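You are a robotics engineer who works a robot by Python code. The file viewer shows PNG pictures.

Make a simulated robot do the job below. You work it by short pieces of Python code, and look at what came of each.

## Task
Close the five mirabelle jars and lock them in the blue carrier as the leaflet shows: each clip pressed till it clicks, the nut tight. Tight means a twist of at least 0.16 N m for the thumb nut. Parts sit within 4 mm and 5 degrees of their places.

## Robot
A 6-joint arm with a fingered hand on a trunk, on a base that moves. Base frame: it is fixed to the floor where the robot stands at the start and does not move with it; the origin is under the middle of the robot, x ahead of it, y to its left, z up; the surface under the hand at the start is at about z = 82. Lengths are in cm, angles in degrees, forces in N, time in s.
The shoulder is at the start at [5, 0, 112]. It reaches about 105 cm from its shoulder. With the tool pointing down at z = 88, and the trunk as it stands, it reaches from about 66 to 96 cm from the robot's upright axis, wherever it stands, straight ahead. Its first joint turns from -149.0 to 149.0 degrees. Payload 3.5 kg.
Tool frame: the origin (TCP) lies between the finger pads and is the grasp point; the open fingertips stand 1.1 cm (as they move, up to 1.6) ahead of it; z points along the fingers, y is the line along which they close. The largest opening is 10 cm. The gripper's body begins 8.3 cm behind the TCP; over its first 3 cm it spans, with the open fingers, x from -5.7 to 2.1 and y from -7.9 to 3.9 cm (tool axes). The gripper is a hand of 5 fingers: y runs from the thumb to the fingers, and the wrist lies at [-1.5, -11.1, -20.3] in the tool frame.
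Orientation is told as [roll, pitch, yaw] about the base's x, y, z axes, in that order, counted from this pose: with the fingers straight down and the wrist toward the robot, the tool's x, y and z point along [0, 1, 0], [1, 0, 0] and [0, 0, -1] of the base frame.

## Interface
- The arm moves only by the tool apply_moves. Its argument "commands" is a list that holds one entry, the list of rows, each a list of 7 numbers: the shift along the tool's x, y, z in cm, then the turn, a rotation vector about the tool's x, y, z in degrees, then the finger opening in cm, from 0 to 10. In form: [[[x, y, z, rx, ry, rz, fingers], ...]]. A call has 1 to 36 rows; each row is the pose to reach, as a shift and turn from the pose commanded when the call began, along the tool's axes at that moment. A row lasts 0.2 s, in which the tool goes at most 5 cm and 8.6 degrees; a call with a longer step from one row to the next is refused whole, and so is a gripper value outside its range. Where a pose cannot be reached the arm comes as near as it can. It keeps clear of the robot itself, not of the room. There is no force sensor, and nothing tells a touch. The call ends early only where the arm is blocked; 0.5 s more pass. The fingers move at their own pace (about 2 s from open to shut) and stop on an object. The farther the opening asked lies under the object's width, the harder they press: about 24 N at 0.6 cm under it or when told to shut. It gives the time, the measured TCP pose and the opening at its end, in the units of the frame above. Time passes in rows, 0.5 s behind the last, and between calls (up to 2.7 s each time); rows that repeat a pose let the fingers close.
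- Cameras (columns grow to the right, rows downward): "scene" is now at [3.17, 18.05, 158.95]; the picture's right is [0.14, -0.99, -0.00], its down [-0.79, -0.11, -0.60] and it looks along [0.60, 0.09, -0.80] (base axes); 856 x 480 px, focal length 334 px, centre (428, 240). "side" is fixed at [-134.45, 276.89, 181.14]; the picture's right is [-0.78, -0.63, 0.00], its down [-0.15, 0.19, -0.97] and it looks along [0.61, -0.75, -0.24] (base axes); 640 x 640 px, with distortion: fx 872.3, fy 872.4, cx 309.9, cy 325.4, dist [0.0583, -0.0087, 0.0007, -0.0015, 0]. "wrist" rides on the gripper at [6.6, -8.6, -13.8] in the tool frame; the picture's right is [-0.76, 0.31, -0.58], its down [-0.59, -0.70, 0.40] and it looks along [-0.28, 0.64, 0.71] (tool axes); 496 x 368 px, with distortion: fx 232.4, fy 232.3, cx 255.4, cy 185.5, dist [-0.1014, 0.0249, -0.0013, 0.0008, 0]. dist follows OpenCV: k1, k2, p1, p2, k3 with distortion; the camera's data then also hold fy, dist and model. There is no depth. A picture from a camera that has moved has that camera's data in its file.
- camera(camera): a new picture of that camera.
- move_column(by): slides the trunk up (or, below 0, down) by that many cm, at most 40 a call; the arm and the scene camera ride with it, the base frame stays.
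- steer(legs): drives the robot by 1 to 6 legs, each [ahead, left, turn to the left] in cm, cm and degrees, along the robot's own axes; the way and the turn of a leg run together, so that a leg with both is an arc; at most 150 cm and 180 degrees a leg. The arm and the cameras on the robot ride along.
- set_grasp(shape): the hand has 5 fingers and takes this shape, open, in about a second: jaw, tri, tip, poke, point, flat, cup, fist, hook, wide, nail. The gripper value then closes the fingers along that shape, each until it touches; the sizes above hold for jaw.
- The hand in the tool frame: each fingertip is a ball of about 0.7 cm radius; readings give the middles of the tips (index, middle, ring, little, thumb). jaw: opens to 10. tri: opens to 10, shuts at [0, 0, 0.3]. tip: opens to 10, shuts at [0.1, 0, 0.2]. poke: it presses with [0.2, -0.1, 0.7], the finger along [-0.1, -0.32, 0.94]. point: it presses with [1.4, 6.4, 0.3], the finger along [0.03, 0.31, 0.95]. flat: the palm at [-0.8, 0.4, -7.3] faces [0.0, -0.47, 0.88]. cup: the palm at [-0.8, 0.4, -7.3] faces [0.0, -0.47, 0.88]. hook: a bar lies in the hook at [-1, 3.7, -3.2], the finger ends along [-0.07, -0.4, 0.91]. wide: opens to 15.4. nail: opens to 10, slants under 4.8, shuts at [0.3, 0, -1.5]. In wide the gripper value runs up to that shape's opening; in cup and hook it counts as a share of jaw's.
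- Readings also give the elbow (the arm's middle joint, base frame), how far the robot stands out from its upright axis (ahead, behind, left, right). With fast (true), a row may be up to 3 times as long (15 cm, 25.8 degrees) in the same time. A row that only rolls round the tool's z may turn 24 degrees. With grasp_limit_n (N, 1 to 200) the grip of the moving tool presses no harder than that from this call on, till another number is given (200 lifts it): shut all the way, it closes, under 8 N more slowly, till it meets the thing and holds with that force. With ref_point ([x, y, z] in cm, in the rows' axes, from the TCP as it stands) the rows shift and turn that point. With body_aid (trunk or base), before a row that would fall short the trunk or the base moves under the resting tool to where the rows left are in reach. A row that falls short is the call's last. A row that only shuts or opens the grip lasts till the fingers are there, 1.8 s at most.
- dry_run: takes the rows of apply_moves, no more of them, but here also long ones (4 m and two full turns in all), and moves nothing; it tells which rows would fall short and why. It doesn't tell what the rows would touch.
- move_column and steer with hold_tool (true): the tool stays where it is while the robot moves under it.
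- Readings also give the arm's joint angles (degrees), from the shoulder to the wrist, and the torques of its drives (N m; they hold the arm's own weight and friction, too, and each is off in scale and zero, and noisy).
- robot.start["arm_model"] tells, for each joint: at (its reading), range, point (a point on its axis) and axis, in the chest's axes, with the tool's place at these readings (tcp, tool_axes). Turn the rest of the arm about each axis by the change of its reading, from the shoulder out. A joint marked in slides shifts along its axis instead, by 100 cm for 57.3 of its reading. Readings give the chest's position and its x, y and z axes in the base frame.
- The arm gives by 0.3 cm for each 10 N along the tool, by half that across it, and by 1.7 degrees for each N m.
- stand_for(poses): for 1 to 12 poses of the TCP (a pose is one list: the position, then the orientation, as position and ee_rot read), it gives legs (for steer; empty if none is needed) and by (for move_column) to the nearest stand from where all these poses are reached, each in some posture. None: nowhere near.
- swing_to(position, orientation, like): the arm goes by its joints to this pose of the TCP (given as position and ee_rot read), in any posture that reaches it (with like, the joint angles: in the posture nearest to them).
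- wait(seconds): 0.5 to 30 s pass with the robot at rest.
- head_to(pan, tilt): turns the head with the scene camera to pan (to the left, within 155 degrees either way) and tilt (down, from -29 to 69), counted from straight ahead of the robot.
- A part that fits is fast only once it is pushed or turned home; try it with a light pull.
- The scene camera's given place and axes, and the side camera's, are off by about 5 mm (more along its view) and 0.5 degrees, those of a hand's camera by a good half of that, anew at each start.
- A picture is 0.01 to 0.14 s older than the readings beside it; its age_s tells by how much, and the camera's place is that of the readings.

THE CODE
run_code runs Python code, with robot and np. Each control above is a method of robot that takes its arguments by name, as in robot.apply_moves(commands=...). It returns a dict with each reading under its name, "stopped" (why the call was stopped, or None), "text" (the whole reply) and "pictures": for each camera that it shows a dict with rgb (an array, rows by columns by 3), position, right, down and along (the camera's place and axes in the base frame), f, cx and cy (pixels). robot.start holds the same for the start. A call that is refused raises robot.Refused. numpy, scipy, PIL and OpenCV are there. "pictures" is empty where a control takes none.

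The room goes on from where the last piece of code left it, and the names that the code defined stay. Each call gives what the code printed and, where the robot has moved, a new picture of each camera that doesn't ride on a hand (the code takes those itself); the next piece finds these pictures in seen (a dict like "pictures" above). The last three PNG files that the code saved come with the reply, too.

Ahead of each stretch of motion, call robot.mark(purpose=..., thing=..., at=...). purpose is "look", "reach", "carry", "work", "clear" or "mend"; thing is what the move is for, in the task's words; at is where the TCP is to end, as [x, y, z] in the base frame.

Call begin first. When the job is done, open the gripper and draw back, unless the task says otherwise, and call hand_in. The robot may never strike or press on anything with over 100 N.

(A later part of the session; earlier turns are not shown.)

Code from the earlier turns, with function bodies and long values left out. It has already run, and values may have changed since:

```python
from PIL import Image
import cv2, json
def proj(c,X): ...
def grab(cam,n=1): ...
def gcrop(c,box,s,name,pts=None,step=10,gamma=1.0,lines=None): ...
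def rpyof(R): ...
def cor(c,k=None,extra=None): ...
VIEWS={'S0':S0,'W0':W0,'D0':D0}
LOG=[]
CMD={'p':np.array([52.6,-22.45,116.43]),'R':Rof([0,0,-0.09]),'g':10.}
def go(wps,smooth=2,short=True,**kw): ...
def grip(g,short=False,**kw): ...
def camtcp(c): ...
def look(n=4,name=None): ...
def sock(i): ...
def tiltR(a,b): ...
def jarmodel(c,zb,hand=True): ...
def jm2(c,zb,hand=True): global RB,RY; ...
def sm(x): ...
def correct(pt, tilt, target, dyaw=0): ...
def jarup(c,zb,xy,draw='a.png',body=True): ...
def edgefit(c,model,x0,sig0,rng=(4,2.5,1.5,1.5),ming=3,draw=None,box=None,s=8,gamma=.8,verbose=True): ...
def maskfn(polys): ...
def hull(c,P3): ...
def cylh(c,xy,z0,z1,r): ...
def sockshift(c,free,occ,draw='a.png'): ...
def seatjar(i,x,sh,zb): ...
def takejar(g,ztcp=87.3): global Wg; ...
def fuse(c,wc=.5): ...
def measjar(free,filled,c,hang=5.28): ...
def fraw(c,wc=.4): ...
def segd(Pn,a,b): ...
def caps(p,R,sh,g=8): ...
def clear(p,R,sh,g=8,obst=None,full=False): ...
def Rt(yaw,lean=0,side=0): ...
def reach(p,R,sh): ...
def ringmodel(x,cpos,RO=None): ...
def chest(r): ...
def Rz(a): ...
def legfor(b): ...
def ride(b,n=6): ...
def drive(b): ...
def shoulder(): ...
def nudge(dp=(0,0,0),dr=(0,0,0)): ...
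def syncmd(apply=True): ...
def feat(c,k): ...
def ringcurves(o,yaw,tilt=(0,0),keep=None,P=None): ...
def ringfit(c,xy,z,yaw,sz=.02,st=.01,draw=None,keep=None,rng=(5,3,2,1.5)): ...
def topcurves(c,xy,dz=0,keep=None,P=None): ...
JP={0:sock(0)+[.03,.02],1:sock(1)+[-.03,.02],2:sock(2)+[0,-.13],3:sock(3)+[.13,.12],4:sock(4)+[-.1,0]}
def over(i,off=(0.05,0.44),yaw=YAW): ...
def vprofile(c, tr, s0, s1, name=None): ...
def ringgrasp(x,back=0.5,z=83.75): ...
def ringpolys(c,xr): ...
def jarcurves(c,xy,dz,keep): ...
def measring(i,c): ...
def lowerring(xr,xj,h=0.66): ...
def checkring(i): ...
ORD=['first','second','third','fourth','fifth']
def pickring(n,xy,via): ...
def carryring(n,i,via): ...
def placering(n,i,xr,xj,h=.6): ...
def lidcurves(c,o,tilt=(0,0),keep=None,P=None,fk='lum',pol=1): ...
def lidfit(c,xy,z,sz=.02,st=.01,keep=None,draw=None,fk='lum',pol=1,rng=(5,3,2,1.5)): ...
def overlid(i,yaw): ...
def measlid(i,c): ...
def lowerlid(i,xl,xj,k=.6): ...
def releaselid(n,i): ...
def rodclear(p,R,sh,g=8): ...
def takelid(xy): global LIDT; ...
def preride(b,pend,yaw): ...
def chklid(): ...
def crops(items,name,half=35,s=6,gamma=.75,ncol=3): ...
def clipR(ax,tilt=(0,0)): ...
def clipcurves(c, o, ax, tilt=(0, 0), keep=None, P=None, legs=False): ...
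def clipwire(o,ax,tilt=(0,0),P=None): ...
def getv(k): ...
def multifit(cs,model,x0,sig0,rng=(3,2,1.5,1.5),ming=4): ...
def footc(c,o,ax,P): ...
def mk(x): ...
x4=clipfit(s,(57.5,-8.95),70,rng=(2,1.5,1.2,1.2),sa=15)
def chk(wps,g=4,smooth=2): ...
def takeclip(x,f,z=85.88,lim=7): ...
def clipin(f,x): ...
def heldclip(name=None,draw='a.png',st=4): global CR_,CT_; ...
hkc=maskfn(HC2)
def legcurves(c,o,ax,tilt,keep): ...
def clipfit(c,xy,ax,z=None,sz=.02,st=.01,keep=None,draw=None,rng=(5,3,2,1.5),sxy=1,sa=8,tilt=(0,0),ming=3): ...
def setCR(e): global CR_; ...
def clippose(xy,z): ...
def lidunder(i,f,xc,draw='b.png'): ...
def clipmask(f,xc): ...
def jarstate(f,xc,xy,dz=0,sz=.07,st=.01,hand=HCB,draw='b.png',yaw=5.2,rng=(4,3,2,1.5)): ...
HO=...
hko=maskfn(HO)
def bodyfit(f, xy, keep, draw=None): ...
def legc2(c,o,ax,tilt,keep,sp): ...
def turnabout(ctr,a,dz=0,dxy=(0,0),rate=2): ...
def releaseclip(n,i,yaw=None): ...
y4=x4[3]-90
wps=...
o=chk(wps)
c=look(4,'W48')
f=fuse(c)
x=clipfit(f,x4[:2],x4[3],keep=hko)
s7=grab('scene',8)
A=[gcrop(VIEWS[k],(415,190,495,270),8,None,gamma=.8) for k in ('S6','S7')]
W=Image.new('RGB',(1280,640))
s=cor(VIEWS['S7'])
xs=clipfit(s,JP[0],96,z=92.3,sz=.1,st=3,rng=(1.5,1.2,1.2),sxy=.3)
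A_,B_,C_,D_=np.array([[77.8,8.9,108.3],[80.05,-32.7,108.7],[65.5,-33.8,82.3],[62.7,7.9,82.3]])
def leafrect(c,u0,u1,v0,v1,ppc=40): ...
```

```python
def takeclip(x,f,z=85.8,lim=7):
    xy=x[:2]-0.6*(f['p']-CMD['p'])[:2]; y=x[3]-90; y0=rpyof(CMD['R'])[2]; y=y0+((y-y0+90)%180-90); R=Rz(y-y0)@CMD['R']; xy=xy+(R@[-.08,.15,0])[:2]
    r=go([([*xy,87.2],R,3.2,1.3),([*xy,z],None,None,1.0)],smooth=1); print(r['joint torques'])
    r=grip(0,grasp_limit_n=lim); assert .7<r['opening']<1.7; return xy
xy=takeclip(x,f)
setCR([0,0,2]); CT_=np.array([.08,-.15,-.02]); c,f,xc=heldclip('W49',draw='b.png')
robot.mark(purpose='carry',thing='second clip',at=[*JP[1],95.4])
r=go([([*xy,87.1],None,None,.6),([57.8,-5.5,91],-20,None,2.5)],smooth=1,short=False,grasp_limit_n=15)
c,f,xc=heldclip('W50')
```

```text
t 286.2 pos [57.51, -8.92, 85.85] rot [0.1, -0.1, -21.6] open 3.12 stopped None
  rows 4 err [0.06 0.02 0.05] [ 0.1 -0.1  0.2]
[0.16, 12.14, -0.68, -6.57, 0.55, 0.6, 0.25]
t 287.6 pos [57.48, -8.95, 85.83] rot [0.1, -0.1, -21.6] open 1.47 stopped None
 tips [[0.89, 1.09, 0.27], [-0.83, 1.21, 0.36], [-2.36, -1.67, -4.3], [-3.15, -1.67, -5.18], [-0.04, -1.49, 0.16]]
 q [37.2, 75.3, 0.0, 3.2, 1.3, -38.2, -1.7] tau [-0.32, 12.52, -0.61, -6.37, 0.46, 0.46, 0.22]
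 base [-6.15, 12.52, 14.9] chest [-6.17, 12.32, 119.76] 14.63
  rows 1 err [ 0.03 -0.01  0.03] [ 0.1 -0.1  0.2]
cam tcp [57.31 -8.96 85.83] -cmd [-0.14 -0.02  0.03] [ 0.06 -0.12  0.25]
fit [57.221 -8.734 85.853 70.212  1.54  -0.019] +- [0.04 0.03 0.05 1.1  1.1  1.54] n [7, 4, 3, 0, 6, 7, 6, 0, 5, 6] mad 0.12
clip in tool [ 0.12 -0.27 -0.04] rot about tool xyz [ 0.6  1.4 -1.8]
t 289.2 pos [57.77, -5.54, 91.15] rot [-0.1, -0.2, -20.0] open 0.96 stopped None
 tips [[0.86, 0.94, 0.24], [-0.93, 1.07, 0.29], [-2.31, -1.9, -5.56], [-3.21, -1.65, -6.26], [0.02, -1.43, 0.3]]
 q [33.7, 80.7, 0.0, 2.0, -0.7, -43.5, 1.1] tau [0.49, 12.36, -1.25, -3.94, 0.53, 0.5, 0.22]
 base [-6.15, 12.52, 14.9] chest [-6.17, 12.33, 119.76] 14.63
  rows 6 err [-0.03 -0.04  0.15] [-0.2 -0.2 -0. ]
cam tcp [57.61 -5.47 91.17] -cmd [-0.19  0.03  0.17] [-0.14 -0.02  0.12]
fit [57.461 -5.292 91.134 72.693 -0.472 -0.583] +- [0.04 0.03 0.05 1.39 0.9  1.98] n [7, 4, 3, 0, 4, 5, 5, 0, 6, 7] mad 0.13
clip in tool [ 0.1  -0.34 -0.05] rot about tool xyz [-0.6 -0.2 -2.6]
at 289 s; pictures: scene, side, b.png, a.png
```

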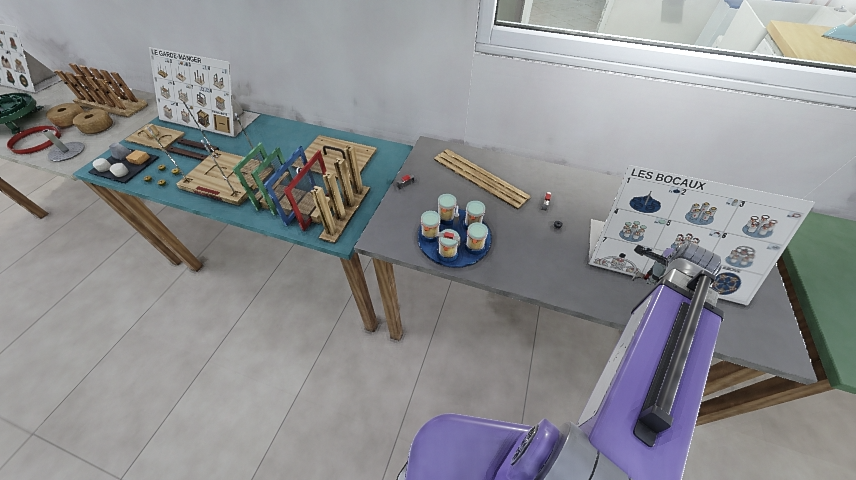

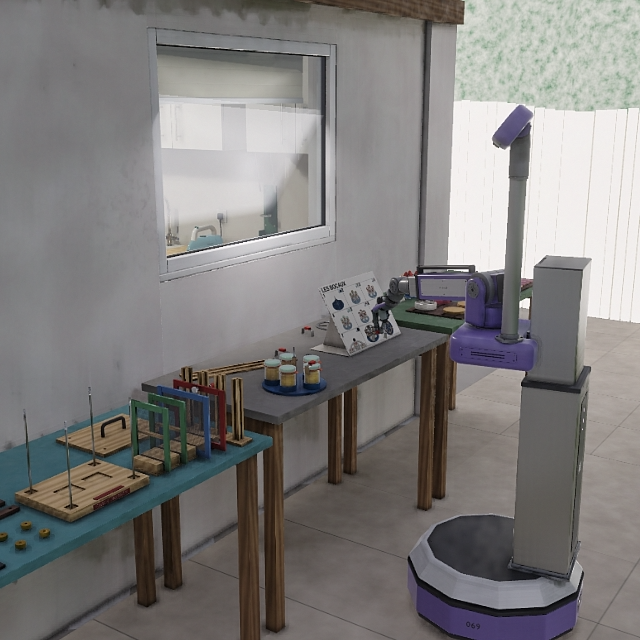

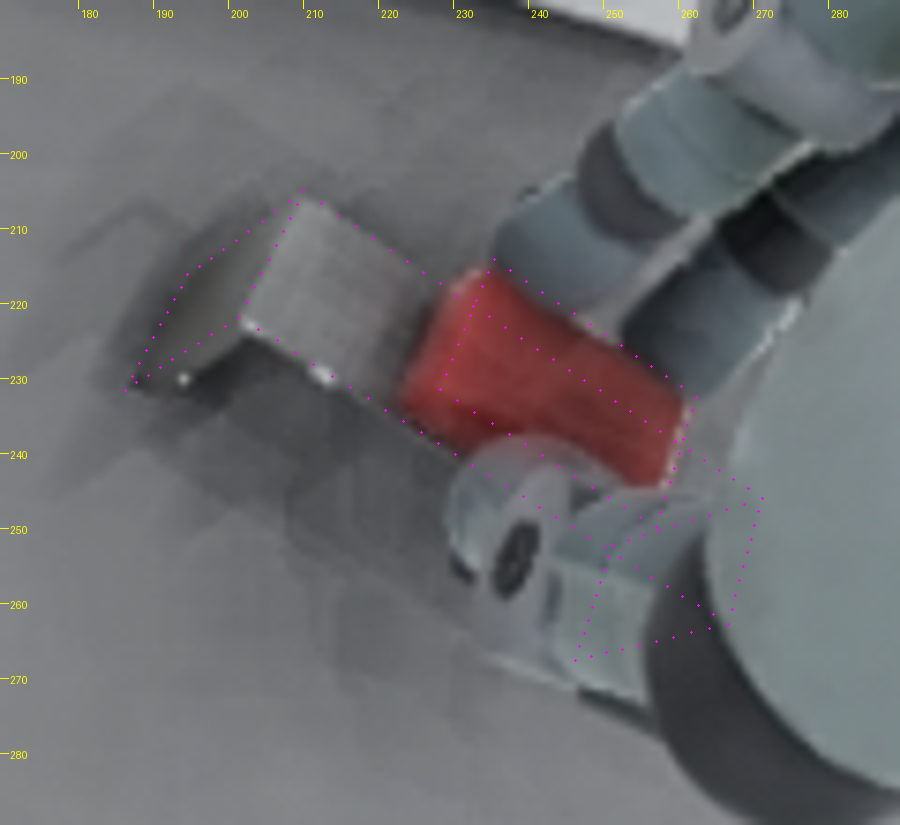

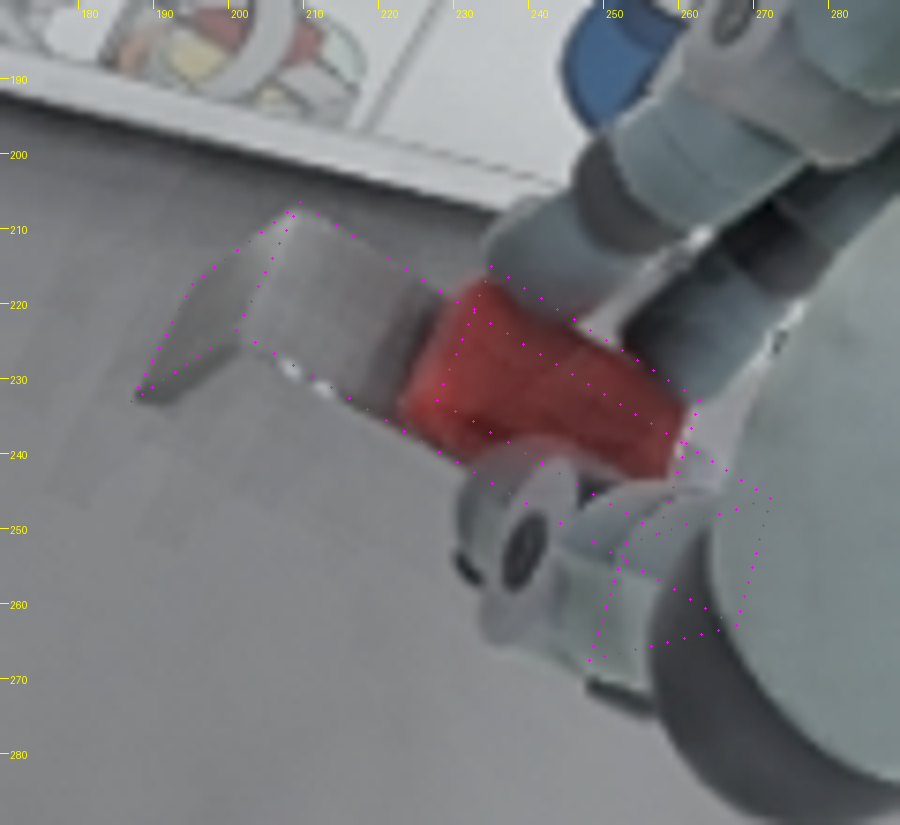

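```python
setCR([0,0,-2.8]); CB=np.array([-.13,.1])
p,R=clippose(JP[1]+CB,95.35); print(p,rpyof(R))
wps=[([59.5,12,95.5],-12,None,4.6),([57,32,96.6],-1,None,4.6),(p+[.3,-1.8,1.1],R,None,4),(p+[0,0,.8],None,None,2),(p,None,None,1)]
o=chk(wps,1.6); assert o[0]>2 and o[1]>1 and o[2]>48.5
r=go(wps,short=False)
c,f,xc=heldclip('W51'); xj=jarstate(f,xc,JP[1]); ft=xc[:3]+clipR(xc[3],xc[4:])@[0,0,-3.8]; print('pad-lid',xc[:2]-xj[:2],'feet-lid',ft[:2]-xj[:2])
x0c=clipfit(f,JP[0],96,z=92.3,sz=.1,st=3,rng=(4,3,2,1.5),sxy=.3,draw='c.png'); x0j=jarstate(f,x0c,JP[0],hand=[],draw=None)
```

```text
[55.306 41.523 95.296] [0.   0.   1.55]
rows 15 leaf (np.float64(6.0), 'fing') rod (np.float64(5.0), 'fing') L 49.2 52.7 q5 54.2
t 293.3 pos [55.09, 41.47, 95.27] rot [0.1, -0.3, 1.3] open 1.3 stopped None
 tips [[0.87, 0.99, 0.34], [-0.82, 1.13, 0.31], [-2.29, -1.92, -5.51], [-3.21, -1.65, -6.26], [0.22, -1.4, 0.12]]
 q [-15.2, 85.4, 0.0, 2.6, -21.0, -53.5, 36.3] tau [-0.13, 12.61, -0.47, -0.9, 0.02, 0.44, 0.28]
 base [-6.15, 12.52, 14.9] chest [-6.25, 12.43, 119.88] 14.63
  rows 15 err [-0.22 -0.05 -0.03] [ 0.1 -0.3 -0.2]
cam tcp [55.18 41.48 95.31] -cmd [-0.13 -0.04  0.01] [-0.09 -0.3  -0.26]
fit [54.919 41.681 95.326 91.626  1.324 -2.389] +- [0.05 0.02 0.05 1.04 0.53 1.62] n [7, 4, 4, 0, 7, 7, 7, 0, 6, 7] mad 0.17
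clip in tool [ 0.19 -0.29 -0.04] rot about tool xyz [-2.2  1.3 -0.3]
fit [55.179 41.413  0.003 -0.106  0.089  5.033  0.    -0.   ] +- [0.02 0.03 0.07 0.03 0.06 0.98 0.01 0.01] n [5, 28, 7, 7, 7] mad 0.1
pad-lid [-0.26   0.268] feet-lid [-0.102  0.355]
fit [49.345 48.345 92.432 96.68  -0.501  0.216] +- [0.02 0.02 0.05 0.31 0.94 1.34] n [7, 7, 12, 12, 11, 7, 10, 7] mad 0.21
fit [49.387 48.261  0.047  0.017  0.082  6.931 -0.    -0.   ] +- [0.01 0.02 0.04 0.02 0.05 0.93 0.01 0.01] n [20, 34, 7, 7, 7] mad 0.07
at 293 s; pictures: scene, side, a.png, b.png, c.png
```

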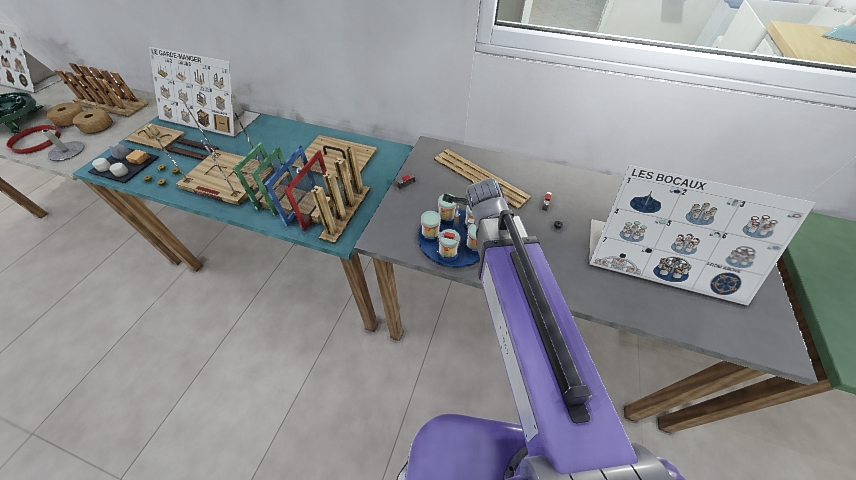

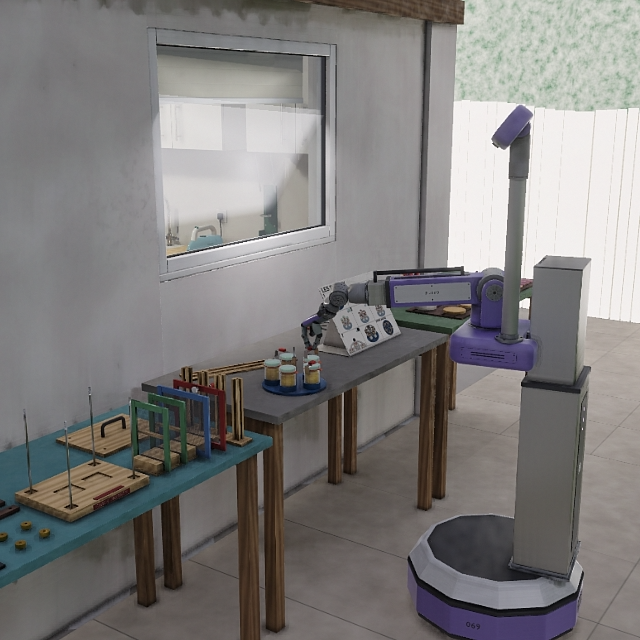

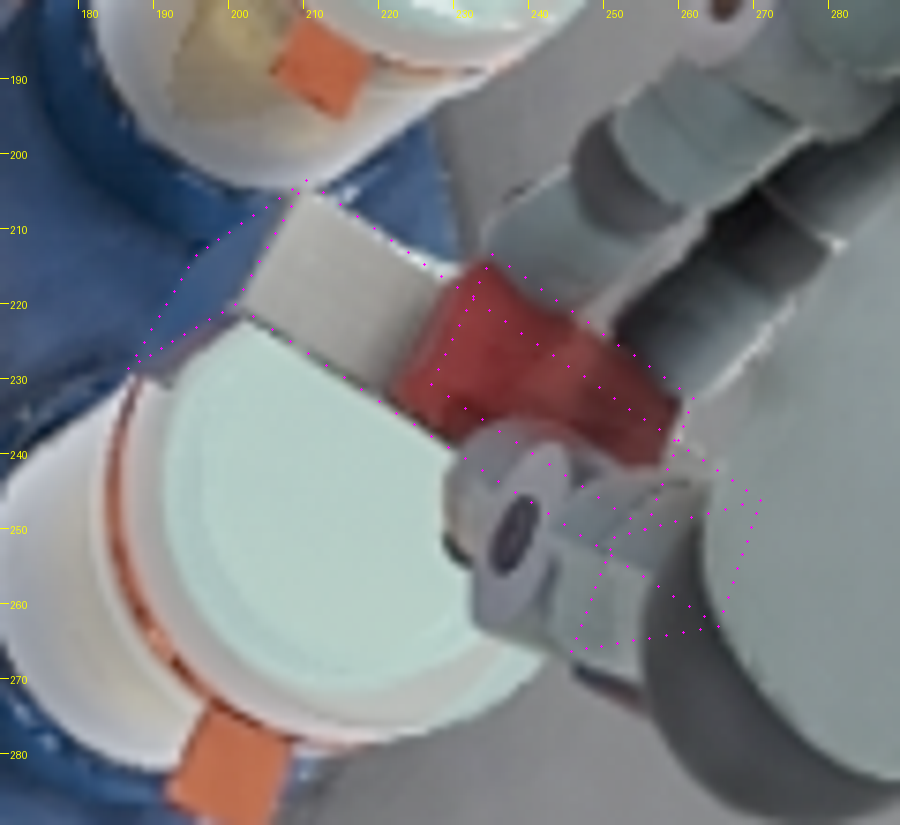

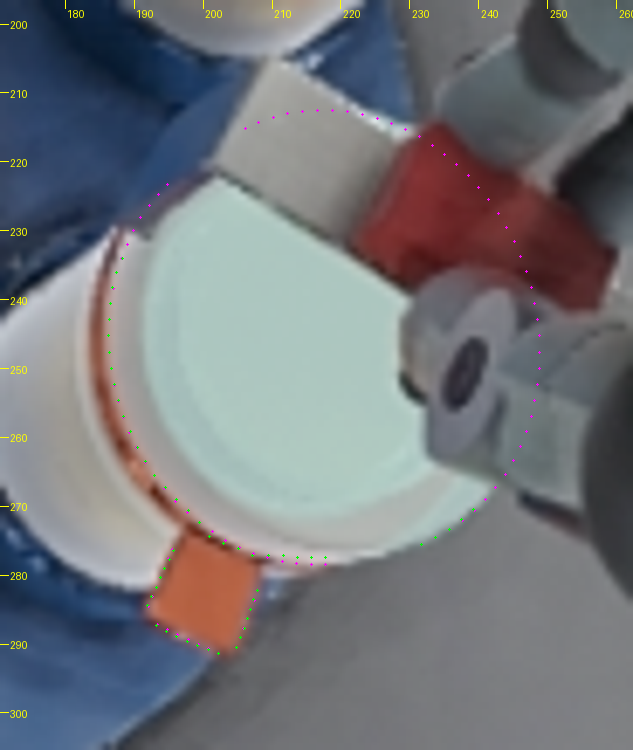

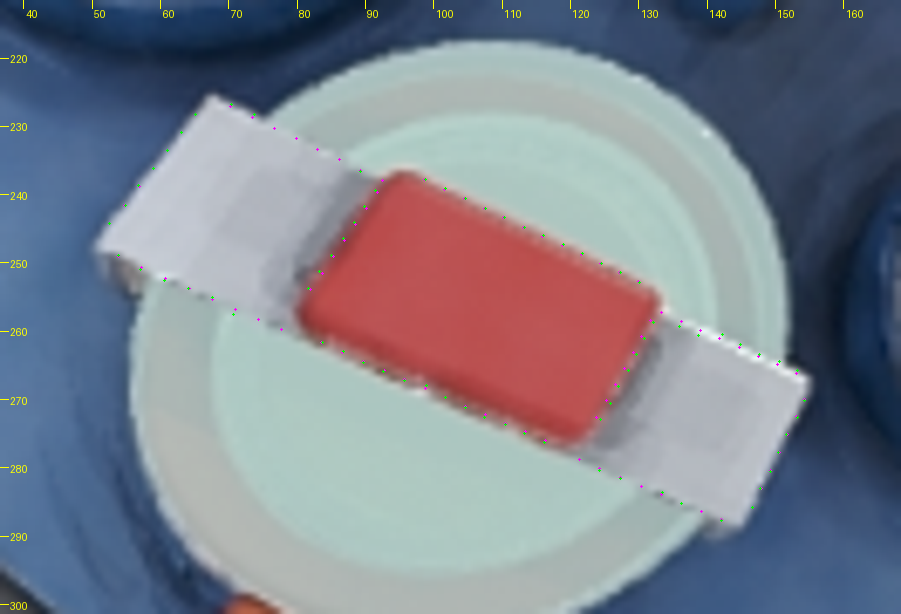

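```python
def pressclip(n,i,xc,xj,dyaw,aim=(-.18,.12),over=.72):
    robot.mark(purpose='work',thing=ORD[n]+' clip',at=[*JP[i],92.3])
    d=np.r_[xj[:2]+aim-xc[:2],0]; ctr=np.r_[xc[:2],CMD['p'][2]]; p=ctr+Rz(dyaw)@(CMD['p']-ctr)+d; R=Rz(dyaw)@CMD['R']; zc=92.32+CT_[2]
    r=go([(p+[0,0,-.35],R,None,.4,2.5),([*p[:2],zc+.2],None,None,.5),([*p[:2],zc-over],None,None,.25)],smooth=1,short=False)
    return zc
zc=pressclip(1,1,xc,xj,2.2)
c=look(4,'W52'); f=fuse(c,0); o=f['p']+f['R']@CT_; xc=clipfit(f,o[:2],94,z=o[2],sz=.06,st=4,keep=hkc,rng=(4,3,2,1.5),sxy=.3,draw='a.png'); clipin(f,xc); xj=jarstate(f,xc,JP[1])
```

```text
t 295.7 pos [55.33, 41.28, 92.33] rot [0.1, -0.4, 3.7] open 1.02 stopped None
 tips [[0.88, 1.07, 0.36], [-0.82, 1.13, 0.31], [-2.29, -1.92, -5.51], [-3.21, -1.65, -6.26], [0.16, -1.38, 0.17]]
 q [-14.5, 82.1, 0.0, 2.8, -19.9, -49.3, 33.9] tau [0.75, 1.95, -0.27, -0.06, 0.72, -1.35, 0.02]
 base [-6.15, 12.52, 14.9] chest [-6.28, 12.37, 119.73] 14.63
  rows 11 err [-0.06 -0.11  0.77] [ 0.1 -0.4 -0. ]
cam tcp [55.15 41.23 92.36] -cmd [-0.24 -0.16  0.8 ] [-0.01 -0.33  0.05]
fit [54.962 41.368 92.4   94.482  2.582 -2.014] +- [0.05 0.02 0.06 1.05 0.55 1.58] n [7, 4, 4, 0, 7, 7, 6, 0, 9, 7] mad 0.17
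clip in tool [ 0.13 -0.28 -0.06] rot about tool xyz [-1.8  2.4 -0.7]
fit [55.19  41.218  0.016 -0.078  0.093  5.579  0.     0.   ] +- [0.03 0.03 0.06 0.03 0.06 1.   0.01 0.01] n [4, 24, 7, 7, 7] mad 0.12
at 296 s; pictures: scene, side, a.png, b.png
```

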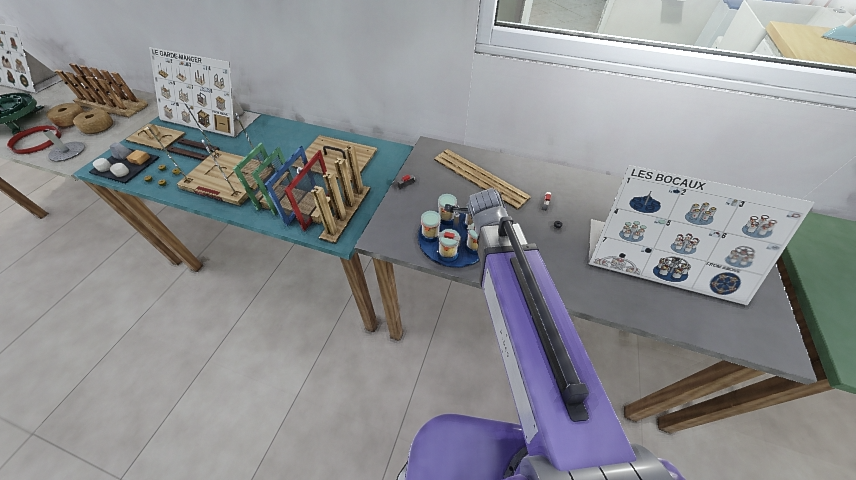

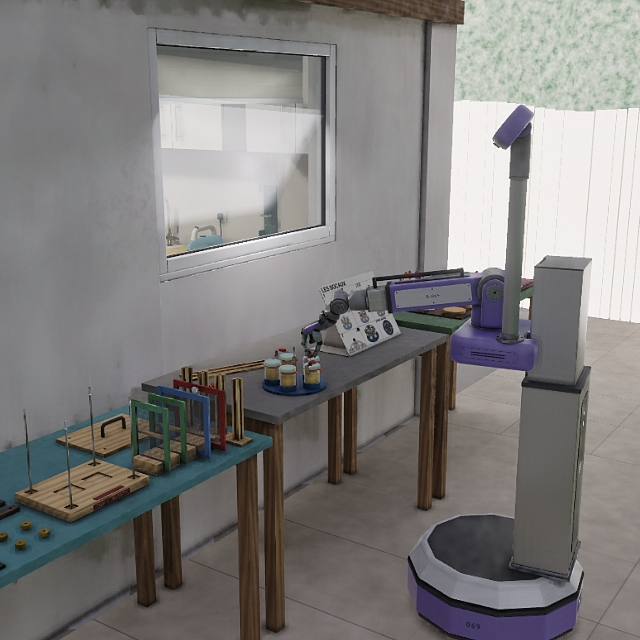

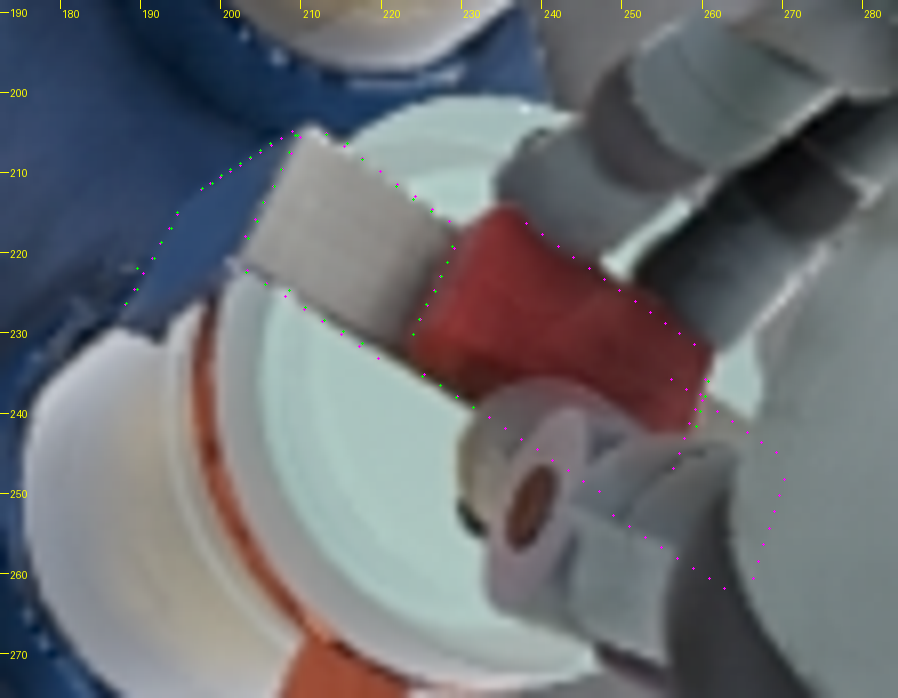

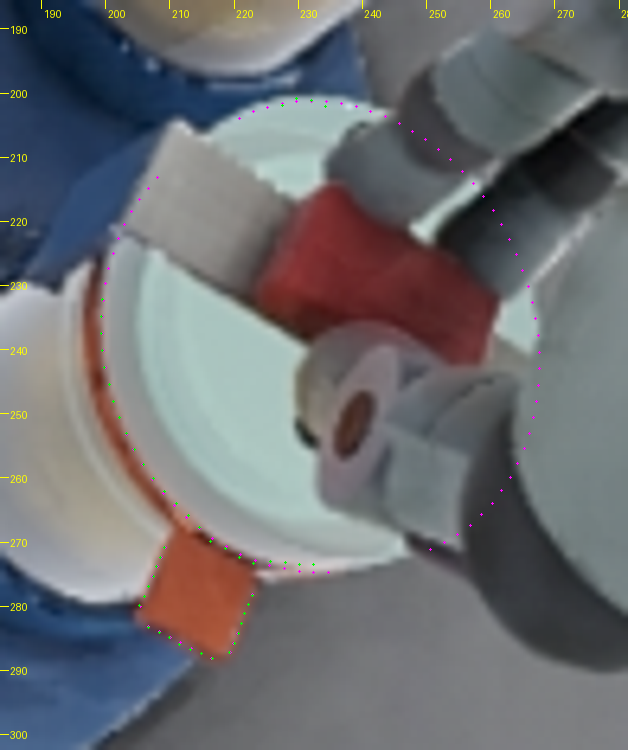

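```python
def pulltest(i,zc,prev):
    r=go([([*CMD['p'][:2],zc+.5],None,None,.45)],smooth=1,short=False)
    c=look(1); f=fuse(c); o=f['p']+f['R']@CT_; xc=clipfit(f,o[:2],94,z=o[2],sz=.06,st=4,keep=hkc,rng=(4,3,2,1.5),sxy=.3); clipin(f,xc)
    A=[gcrop(k,(165,190,285,295),5,None,gamma=1.0) for k in (prev,c)]
    W=Image.new('RGB',(1200,525))
    for j,im in enumerate(A): W.paste(im,(600*j,0))
    W.save('a.png'); xj=jarstate(f,xc,JP[i],dz=.35); return c,f,xc,xj
c,f,xc,xj=pulltest(1,zc,VIEWS['W52'])
```

```text
t 296.8 pos [55.36, 41.39, 92.61] rot [-0.1, -0.2, 3.7] open 0.99 stopped None
 tips [[1.03, 1.01, 0.33], [-0.72, 1.17, 0.34], [-2.29, -1.92, -5.51], [-3.21, -1.65, -6.26], [0.16, -1.38, 0.17]]
 q [-14.5, 82.6, 0.0, 2.7, -19.8, -49.9, 33.7] tau [-0.32, 14.39, -0.81, -2.53, -0.05, 0.66, 0.24]
 base [-6.15, 12.52, 14.9] chest [-6.13, 12.33, 119.58] 14.63
  rows 4 err [-0.03 -0.   -0.17] [-0.1 -0.2 -0.1]
cam tcp [55.22 41.37 92.63] -cmd [-0.17 -0.02 -0.15] [-0.15 -0.15  0.  ]
fit [55.015 41.547 92.75  97.355  1.8   -1.053] +- [0.05 0.02 0.05 0.83 0.55 1.59] n [7, 3, 3, 0, 7, 7, 8, 0, 9, 5] mad 0.16
clip in tool [ 0.18 -0.32 -0.05] rot about tool xyz [-1.1  1.8 -3.6]
fit [55.203 41.375  0.327 -0.072  0.095  7.269 -0.     0.   ] +- [0.03 0.03 0.06 0.03 0.06 1.01 0.01 0.01] n [7, 24, 7, 7, 7] mad 0.16
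at 297 s; pictures: scene, side, a.png, b.png
```

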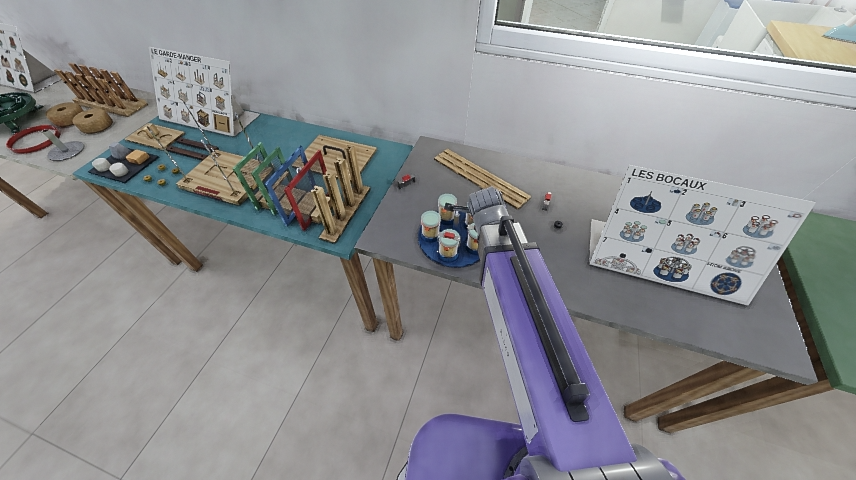

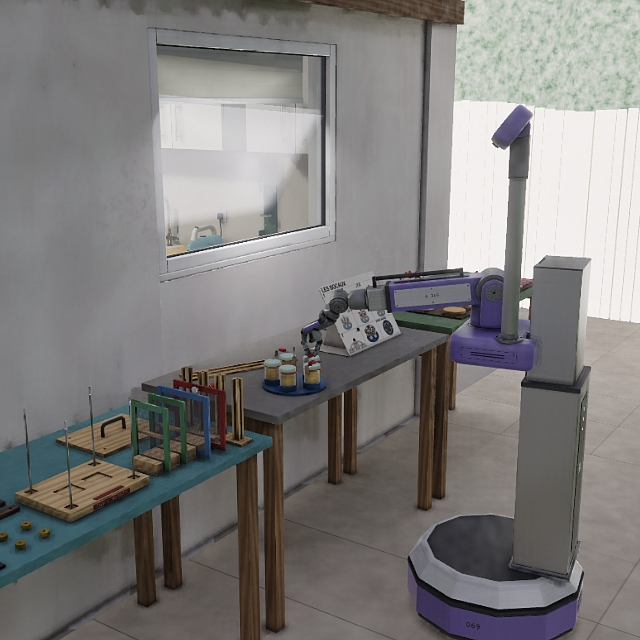

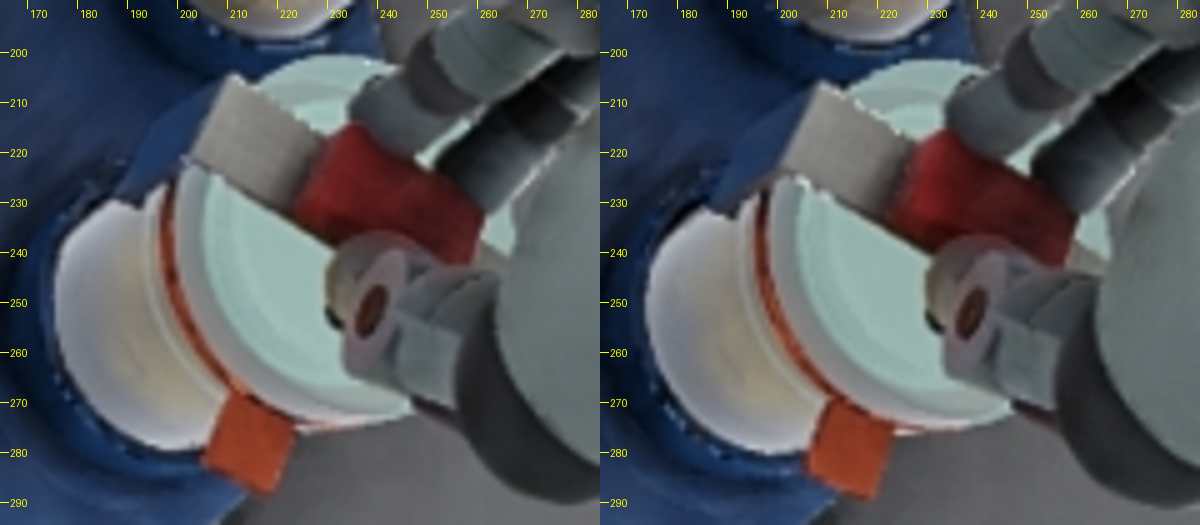

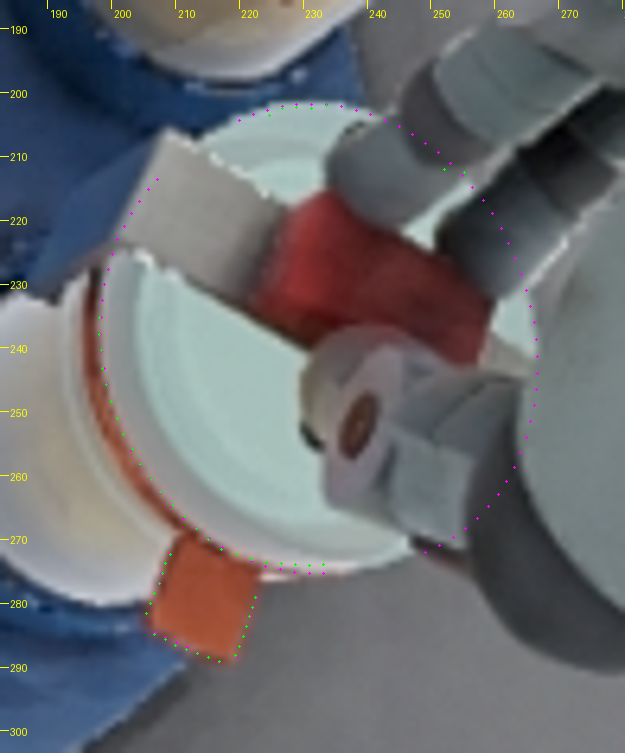

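```python
def setback(i,xc,zc,a,dxy=(0,0)):
    ctr=np.r_[xc[:2],CMD['p'][2]]; p=ctr+Rz(a)@(CMD['p']-ctr)+[*dxy,0]
    r=go([([*p[:2],zc+.03],Rz(a)@CMD['R'],None,.25,2)],smooth=1,short=False,grasp_limit_n=6)
    c=look(2); f=fuse(c); o=f['p']+f['R']@CT_; xc=clipfit(f,o[:2],94,z=o[2],sz=.06,st=4,keep=hkc,rng=(4,3,2,1.5),sxy=.3); clipin(f,xc); xj=jarstate(f,xc,JP[i]); return c,f,xc,xj
c,f,xc,xj=setback(1,xc,zc,-1.2,(0,.08))
```

```text
t 297.8 pos [55.27, 41.45, 92.49] rot [-0.2, 0.0, 2.8] open 1.14 stopped None
 tips [[0.75, 0.95, 0.33], [-0.91, 1.08, 0.37], [-2.29, -1.92, -5.51], [-3.21, -1.65, -6.26], [-0.02, -1.6, 0.27]]
 q [-14.8, 82.4, 0.0, 2.8, -20.8, -50.3, 35.4] tau [-0.54, 11.7, -0.84, -2.61, 0.24, 0.22, 0.26]
 base [-6.15, 12.51, 14.9] chest [-6.17, 12.31, 119.61] 14.63
  rows 3 err [-0.12 -0.01  0.18] [-0.2 -0.   0.2]
cam tcp [55.23 41.38 92.58] -cmd [-0.16 -0.09  0.26] [-0.31 -0.07  0.14]
fit [54.918 41.486 92.461 94.252  2.555 -0.677] +- [0.05 0.02 0.06 1.21 0.58 1.59] n [7, 3, 3, 0, 7, 7, 7, 0, 9, 7] mad 0.26
clip in tool [ 0.06 -0.4  -0.04] rot about tool xyz [-0.8  2.7 -1.5]
fit [55.159 41.304  0.002 -0.079  0.097  5.477  0.     0.   ] +- [0.03 0.03 0.06 0.03 0.06 1.   0.01 0.01] n [3, 24, 7, 7, 7] mad 0.13
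at 298 s; pictures: scene, side, b.png
```

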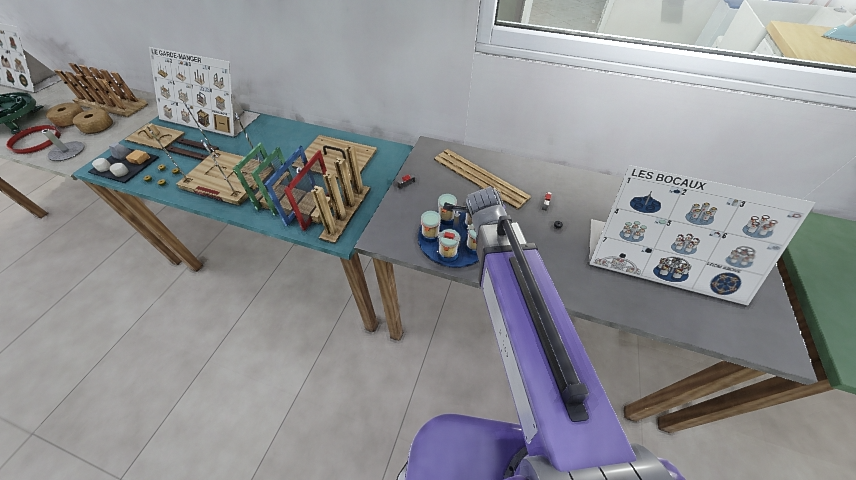

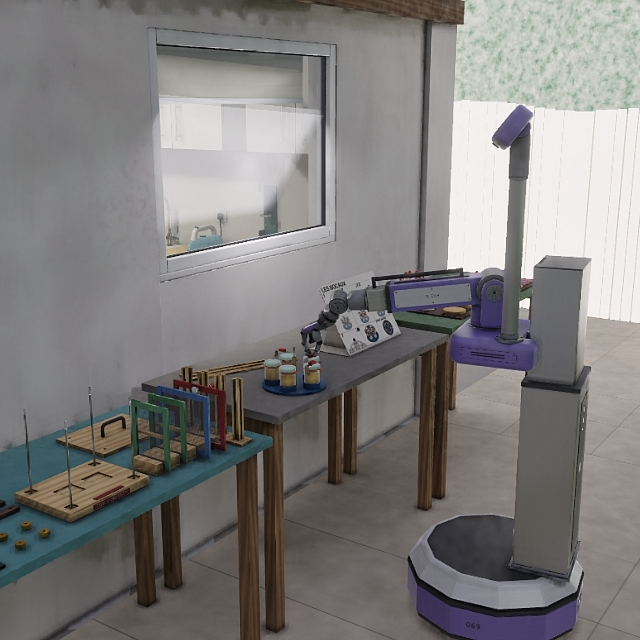

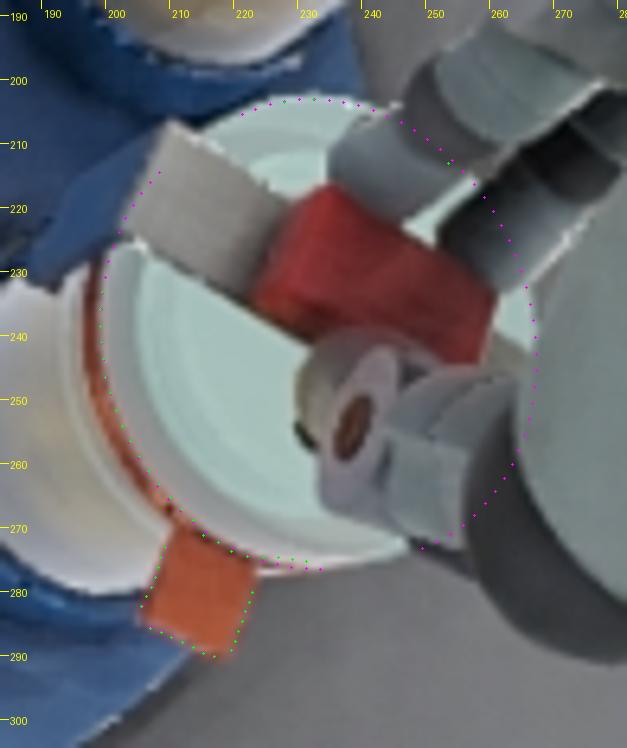

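```python
c,f,xc,xj=releaseclip(1,1)
x0c=clipfit(f,JP[0],96,z=92.35,sz=.1,st=3,rng=(4,3,2,1.5),sxy=.3); x0j=jarstate(f,x0c,JP[0],hand=[],draw=None)
```

```text
t 299.6 pos [55.28, 41.47, 92.44] rot [-0.2, 0.0, 2.7] open 3.66 stopped None
  rows 1 err [-0.11  0.01  0.13] [-0.2 -0.   0.1]
t 300.5 pos [55.43, 41.49, 95.15] rot [-0.2, 0.0, 2.8] open 3.61 stopped None
  rows 3 err [ 0.04  0.03 -0.05] [-0.2 -0.   0.2]
cam tcp [55.28 41.5  95.28] -cmd [-0.11  0.04  0.08] [-0.29 -0.1   0.2 ]
fit [55.184 41.482 92.526 96.541  2.226 -1.114] +- [0.04 0.03 0.07 0.57 0.65 1.53] n [7, 6, 9, 12, 7, 7, 11, 3, 6, 6] mad 0.26
fit [55.414 41.383  0.059 -0.117  0.085  6.745 -0.    -0.   ] +- [0.03 0.02 0.05 0.03 0.06 1.   0.01 0.01] n [23, 24, 7, 7, 7] mad 0.17
JP [55.09  41.515]
fit [49.371 48.369 92.465 96.734 -0.247 -0.333] +- [0.02 0.02 0.05 0.31 0.96 1.28] n [7, 7, 12, 12, 13, 7, 12, 7] mad 0.28
fit [49.425 48.288  0.051  0.015  0.093  6.963 -0.    -0.   ] +- [0.01 0.02 0.04 0.02 0.05 0.93 0.01 0.01] n [17, 26, 7, 7, 7] mad 0.1
at 301 s; pictures: scene, side, a.png, b.png
```

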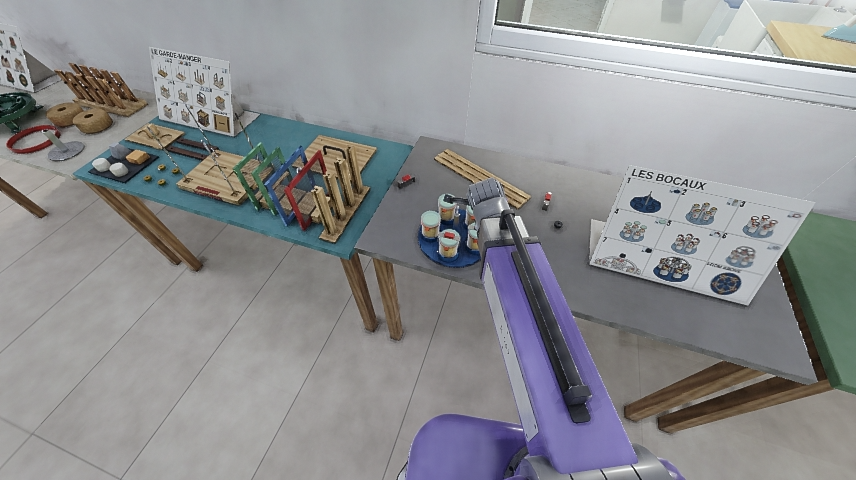

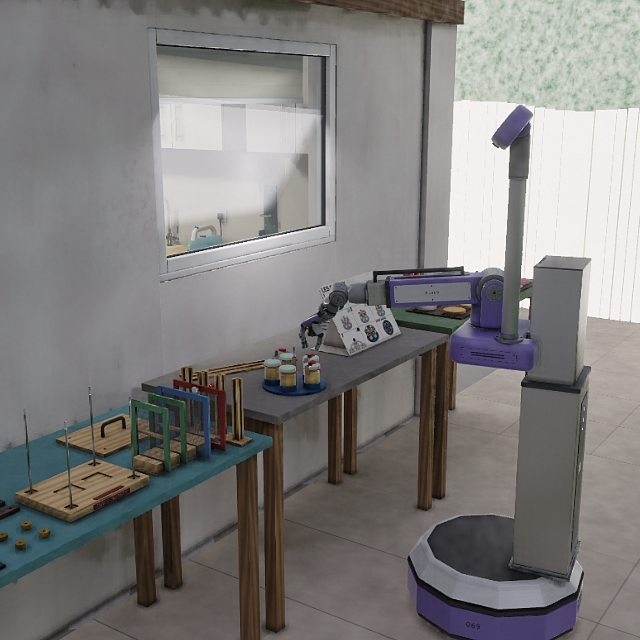

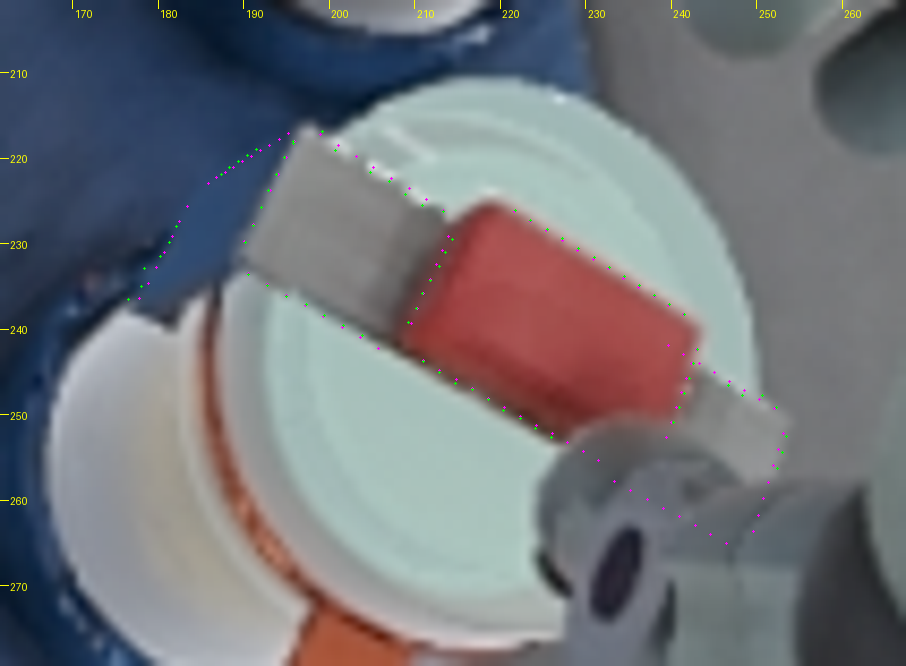

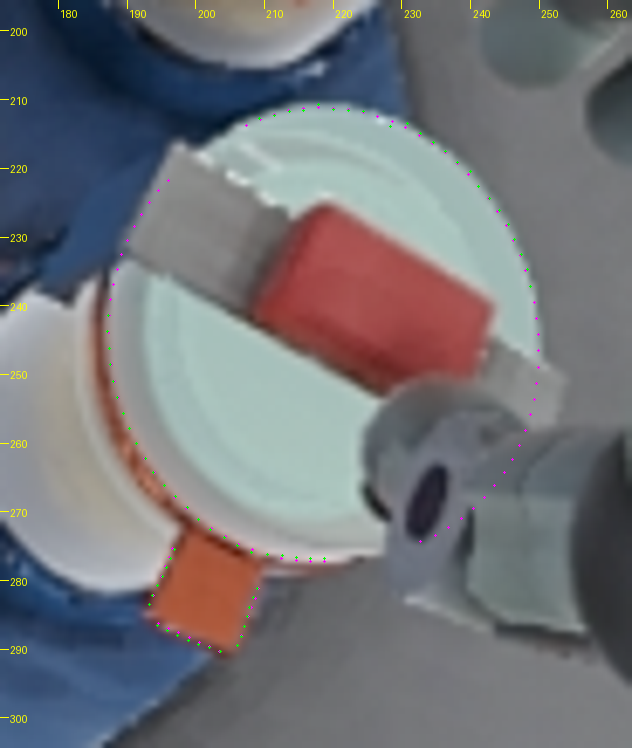

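```python
s=cor(VIEWS['S7'])
pts=[[46.3,71.8,0],[45.1,86.6,0],[46.3,71.8,30],[45.1,86.6,30]]
gcrop(s,(340,245,420,350),8,'a.png',pts=proj(s,pts),gamma=.6)
sd=grab('side',4); gcrop(sd,(200,400,330,640),4,'b.png',pts=proj(cor(sd) if False else sd,[[46.3,71.8,30],[45.1,86.6,30],[46.3,71.8,60],[45.1,86.6,60]]),gamma=.6)
print(LOG[-1]['stands out'],LOG[-1]['trunk travel left (down, up)'])
```

```text
[72.6, 32.3, 31.3, 31.9] [-69.3, 1.7]
at 301 s; pictures: a.png, b.png
```

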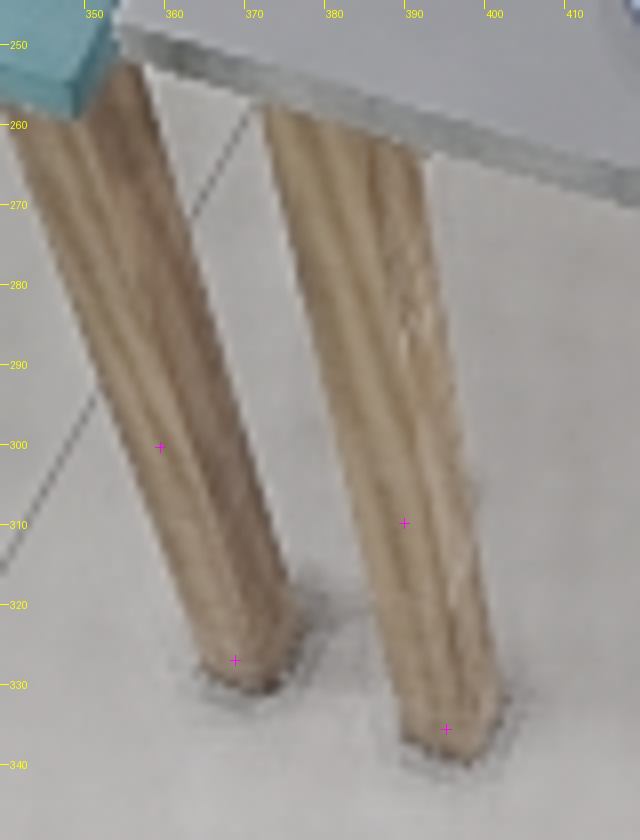

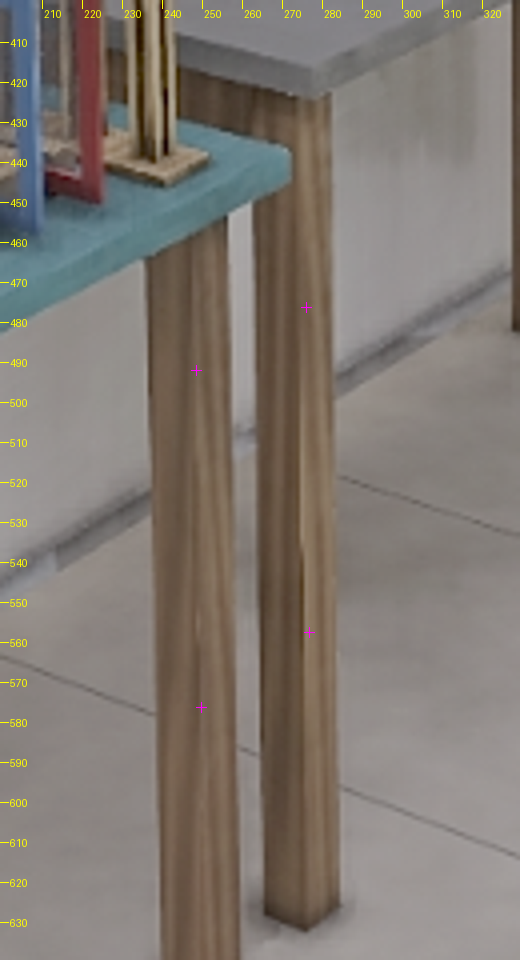

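```python
P5=np.array([96.65,-8.05,85.85])
for h in (15,30,45,60):
  for lean,side in ((0,0),(-3,0),(-5,0),(-8,0)):
    best=None
    for a in np.arange(215,275,2.):
        b=np.array([44.5,69.3])+34.5*np.array([np.cos(np.radians(a)),np.sin(np.radians(a))]); s_=np.r_[b+5*np.array([np.cos(np.radians(h)),np.sin(np.radians(h))]),121.3]
        R=Rt(-99.5,lean,side); L,q5=reach(P5,R,s_)
        if L>80.0: continue
        cl=clear(P5,R,s_,3)
        if best is None or cl[0]>best[0][0]: best=(cl,b.round(1),s_.round(1),round(L,1),round(q5))
    print(h,lean,best)
```

```text
15 0 ((np.float64(0.3), 'fore'), array([34.4, 36.3]), array([ 39.2,  37.6, 121.3]), np.float64(68.9), 67)
15 -3 ((np.float64(0.8), 'fore'), array([34.4, 36.3]), array([ 39.2,  37.6, 121.3]), np.float64(68.7), 67)
15 -5 ((np.float64(1.2), 'fore'), array([34.4, 36.3]), array([ 39.2,  37.6, 121.3]), np.float64(68.6), 67)
15 -8 ((np.float64(1.7), 'fore'), array([34.4, 36.3]), array([ 39.2,  37.6, 121.3]), np.float64(68.4), 66)
30 0 ((np.float64(0.6), 'fore'), array([35.6, 36. ]), array([ 39.9,  38.5, 121.3]), np.float64(68.8), 67)
30 -3 ((np.float64(1.1), 'fore'), array([35.6, 36. ]), array([ 39.9,  38.5, 121.3]), np.float64(68.6), 66)
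30 -5 ((np.float64(1.4), 'fore'), array([35.6, 36. ]), array([ 39.9,  38.5, 121.3]), np.float64(68.5), 66)
30 -8 ((np.float64(2.0), 'fore'), array([35.6, 36. ]), array([ 39.9,  38.5, 121.3]), np.float64(68.3), 66)
45 0 ((np.float64(0.8), 'fore'), array([36.7, 35.7]), array([ 40.3,  39.2, 121.3]), np.float64(68.9), 66)
45 -3 ((np.float64(1.3), 'fore'), array([36.7, 35.7]), array([ 40.3,  39.2, 121.3]), np.float64(68.7), 66)
45 -5 ((np.float64(1.7), 'fore'), array([36.7, 35.7]), array([ 40.3,  39.2, 121.3]), np.float64(68.5), 65)
45 -8 ((np.float64(2.2), 'fore'), array([36.7, 35.7]), array([ 40.3,  39.2, 121.3]), np.float64(68.3), 65)
60 0 ((np.float64(1.1), 'upper'), array([39.1, 35.2]), array([ 41.6,  39.6, 121.3]), np.float64(68.0), 65)
60 -3 ((np.float64(1.4), 'fore'), array([37.9, 35.4]), array([ 40.4,  39.8, 121.3]), np.float64(68.8), 65)
60 -5 ((np.float64(1.8), 'fore'), array([37.9, 35.4]), array([ 40.4,  39.8, 121.3]), np.float64(68.7), 65)
60 -8 ((np.float64(2.4), 'fore'), array([37.9, 35.4]), array([ 40.4,  39.8, 121.3]), np.float64(68.5), 65)
at 301 s; pictures: none, as the robot has not moved
```

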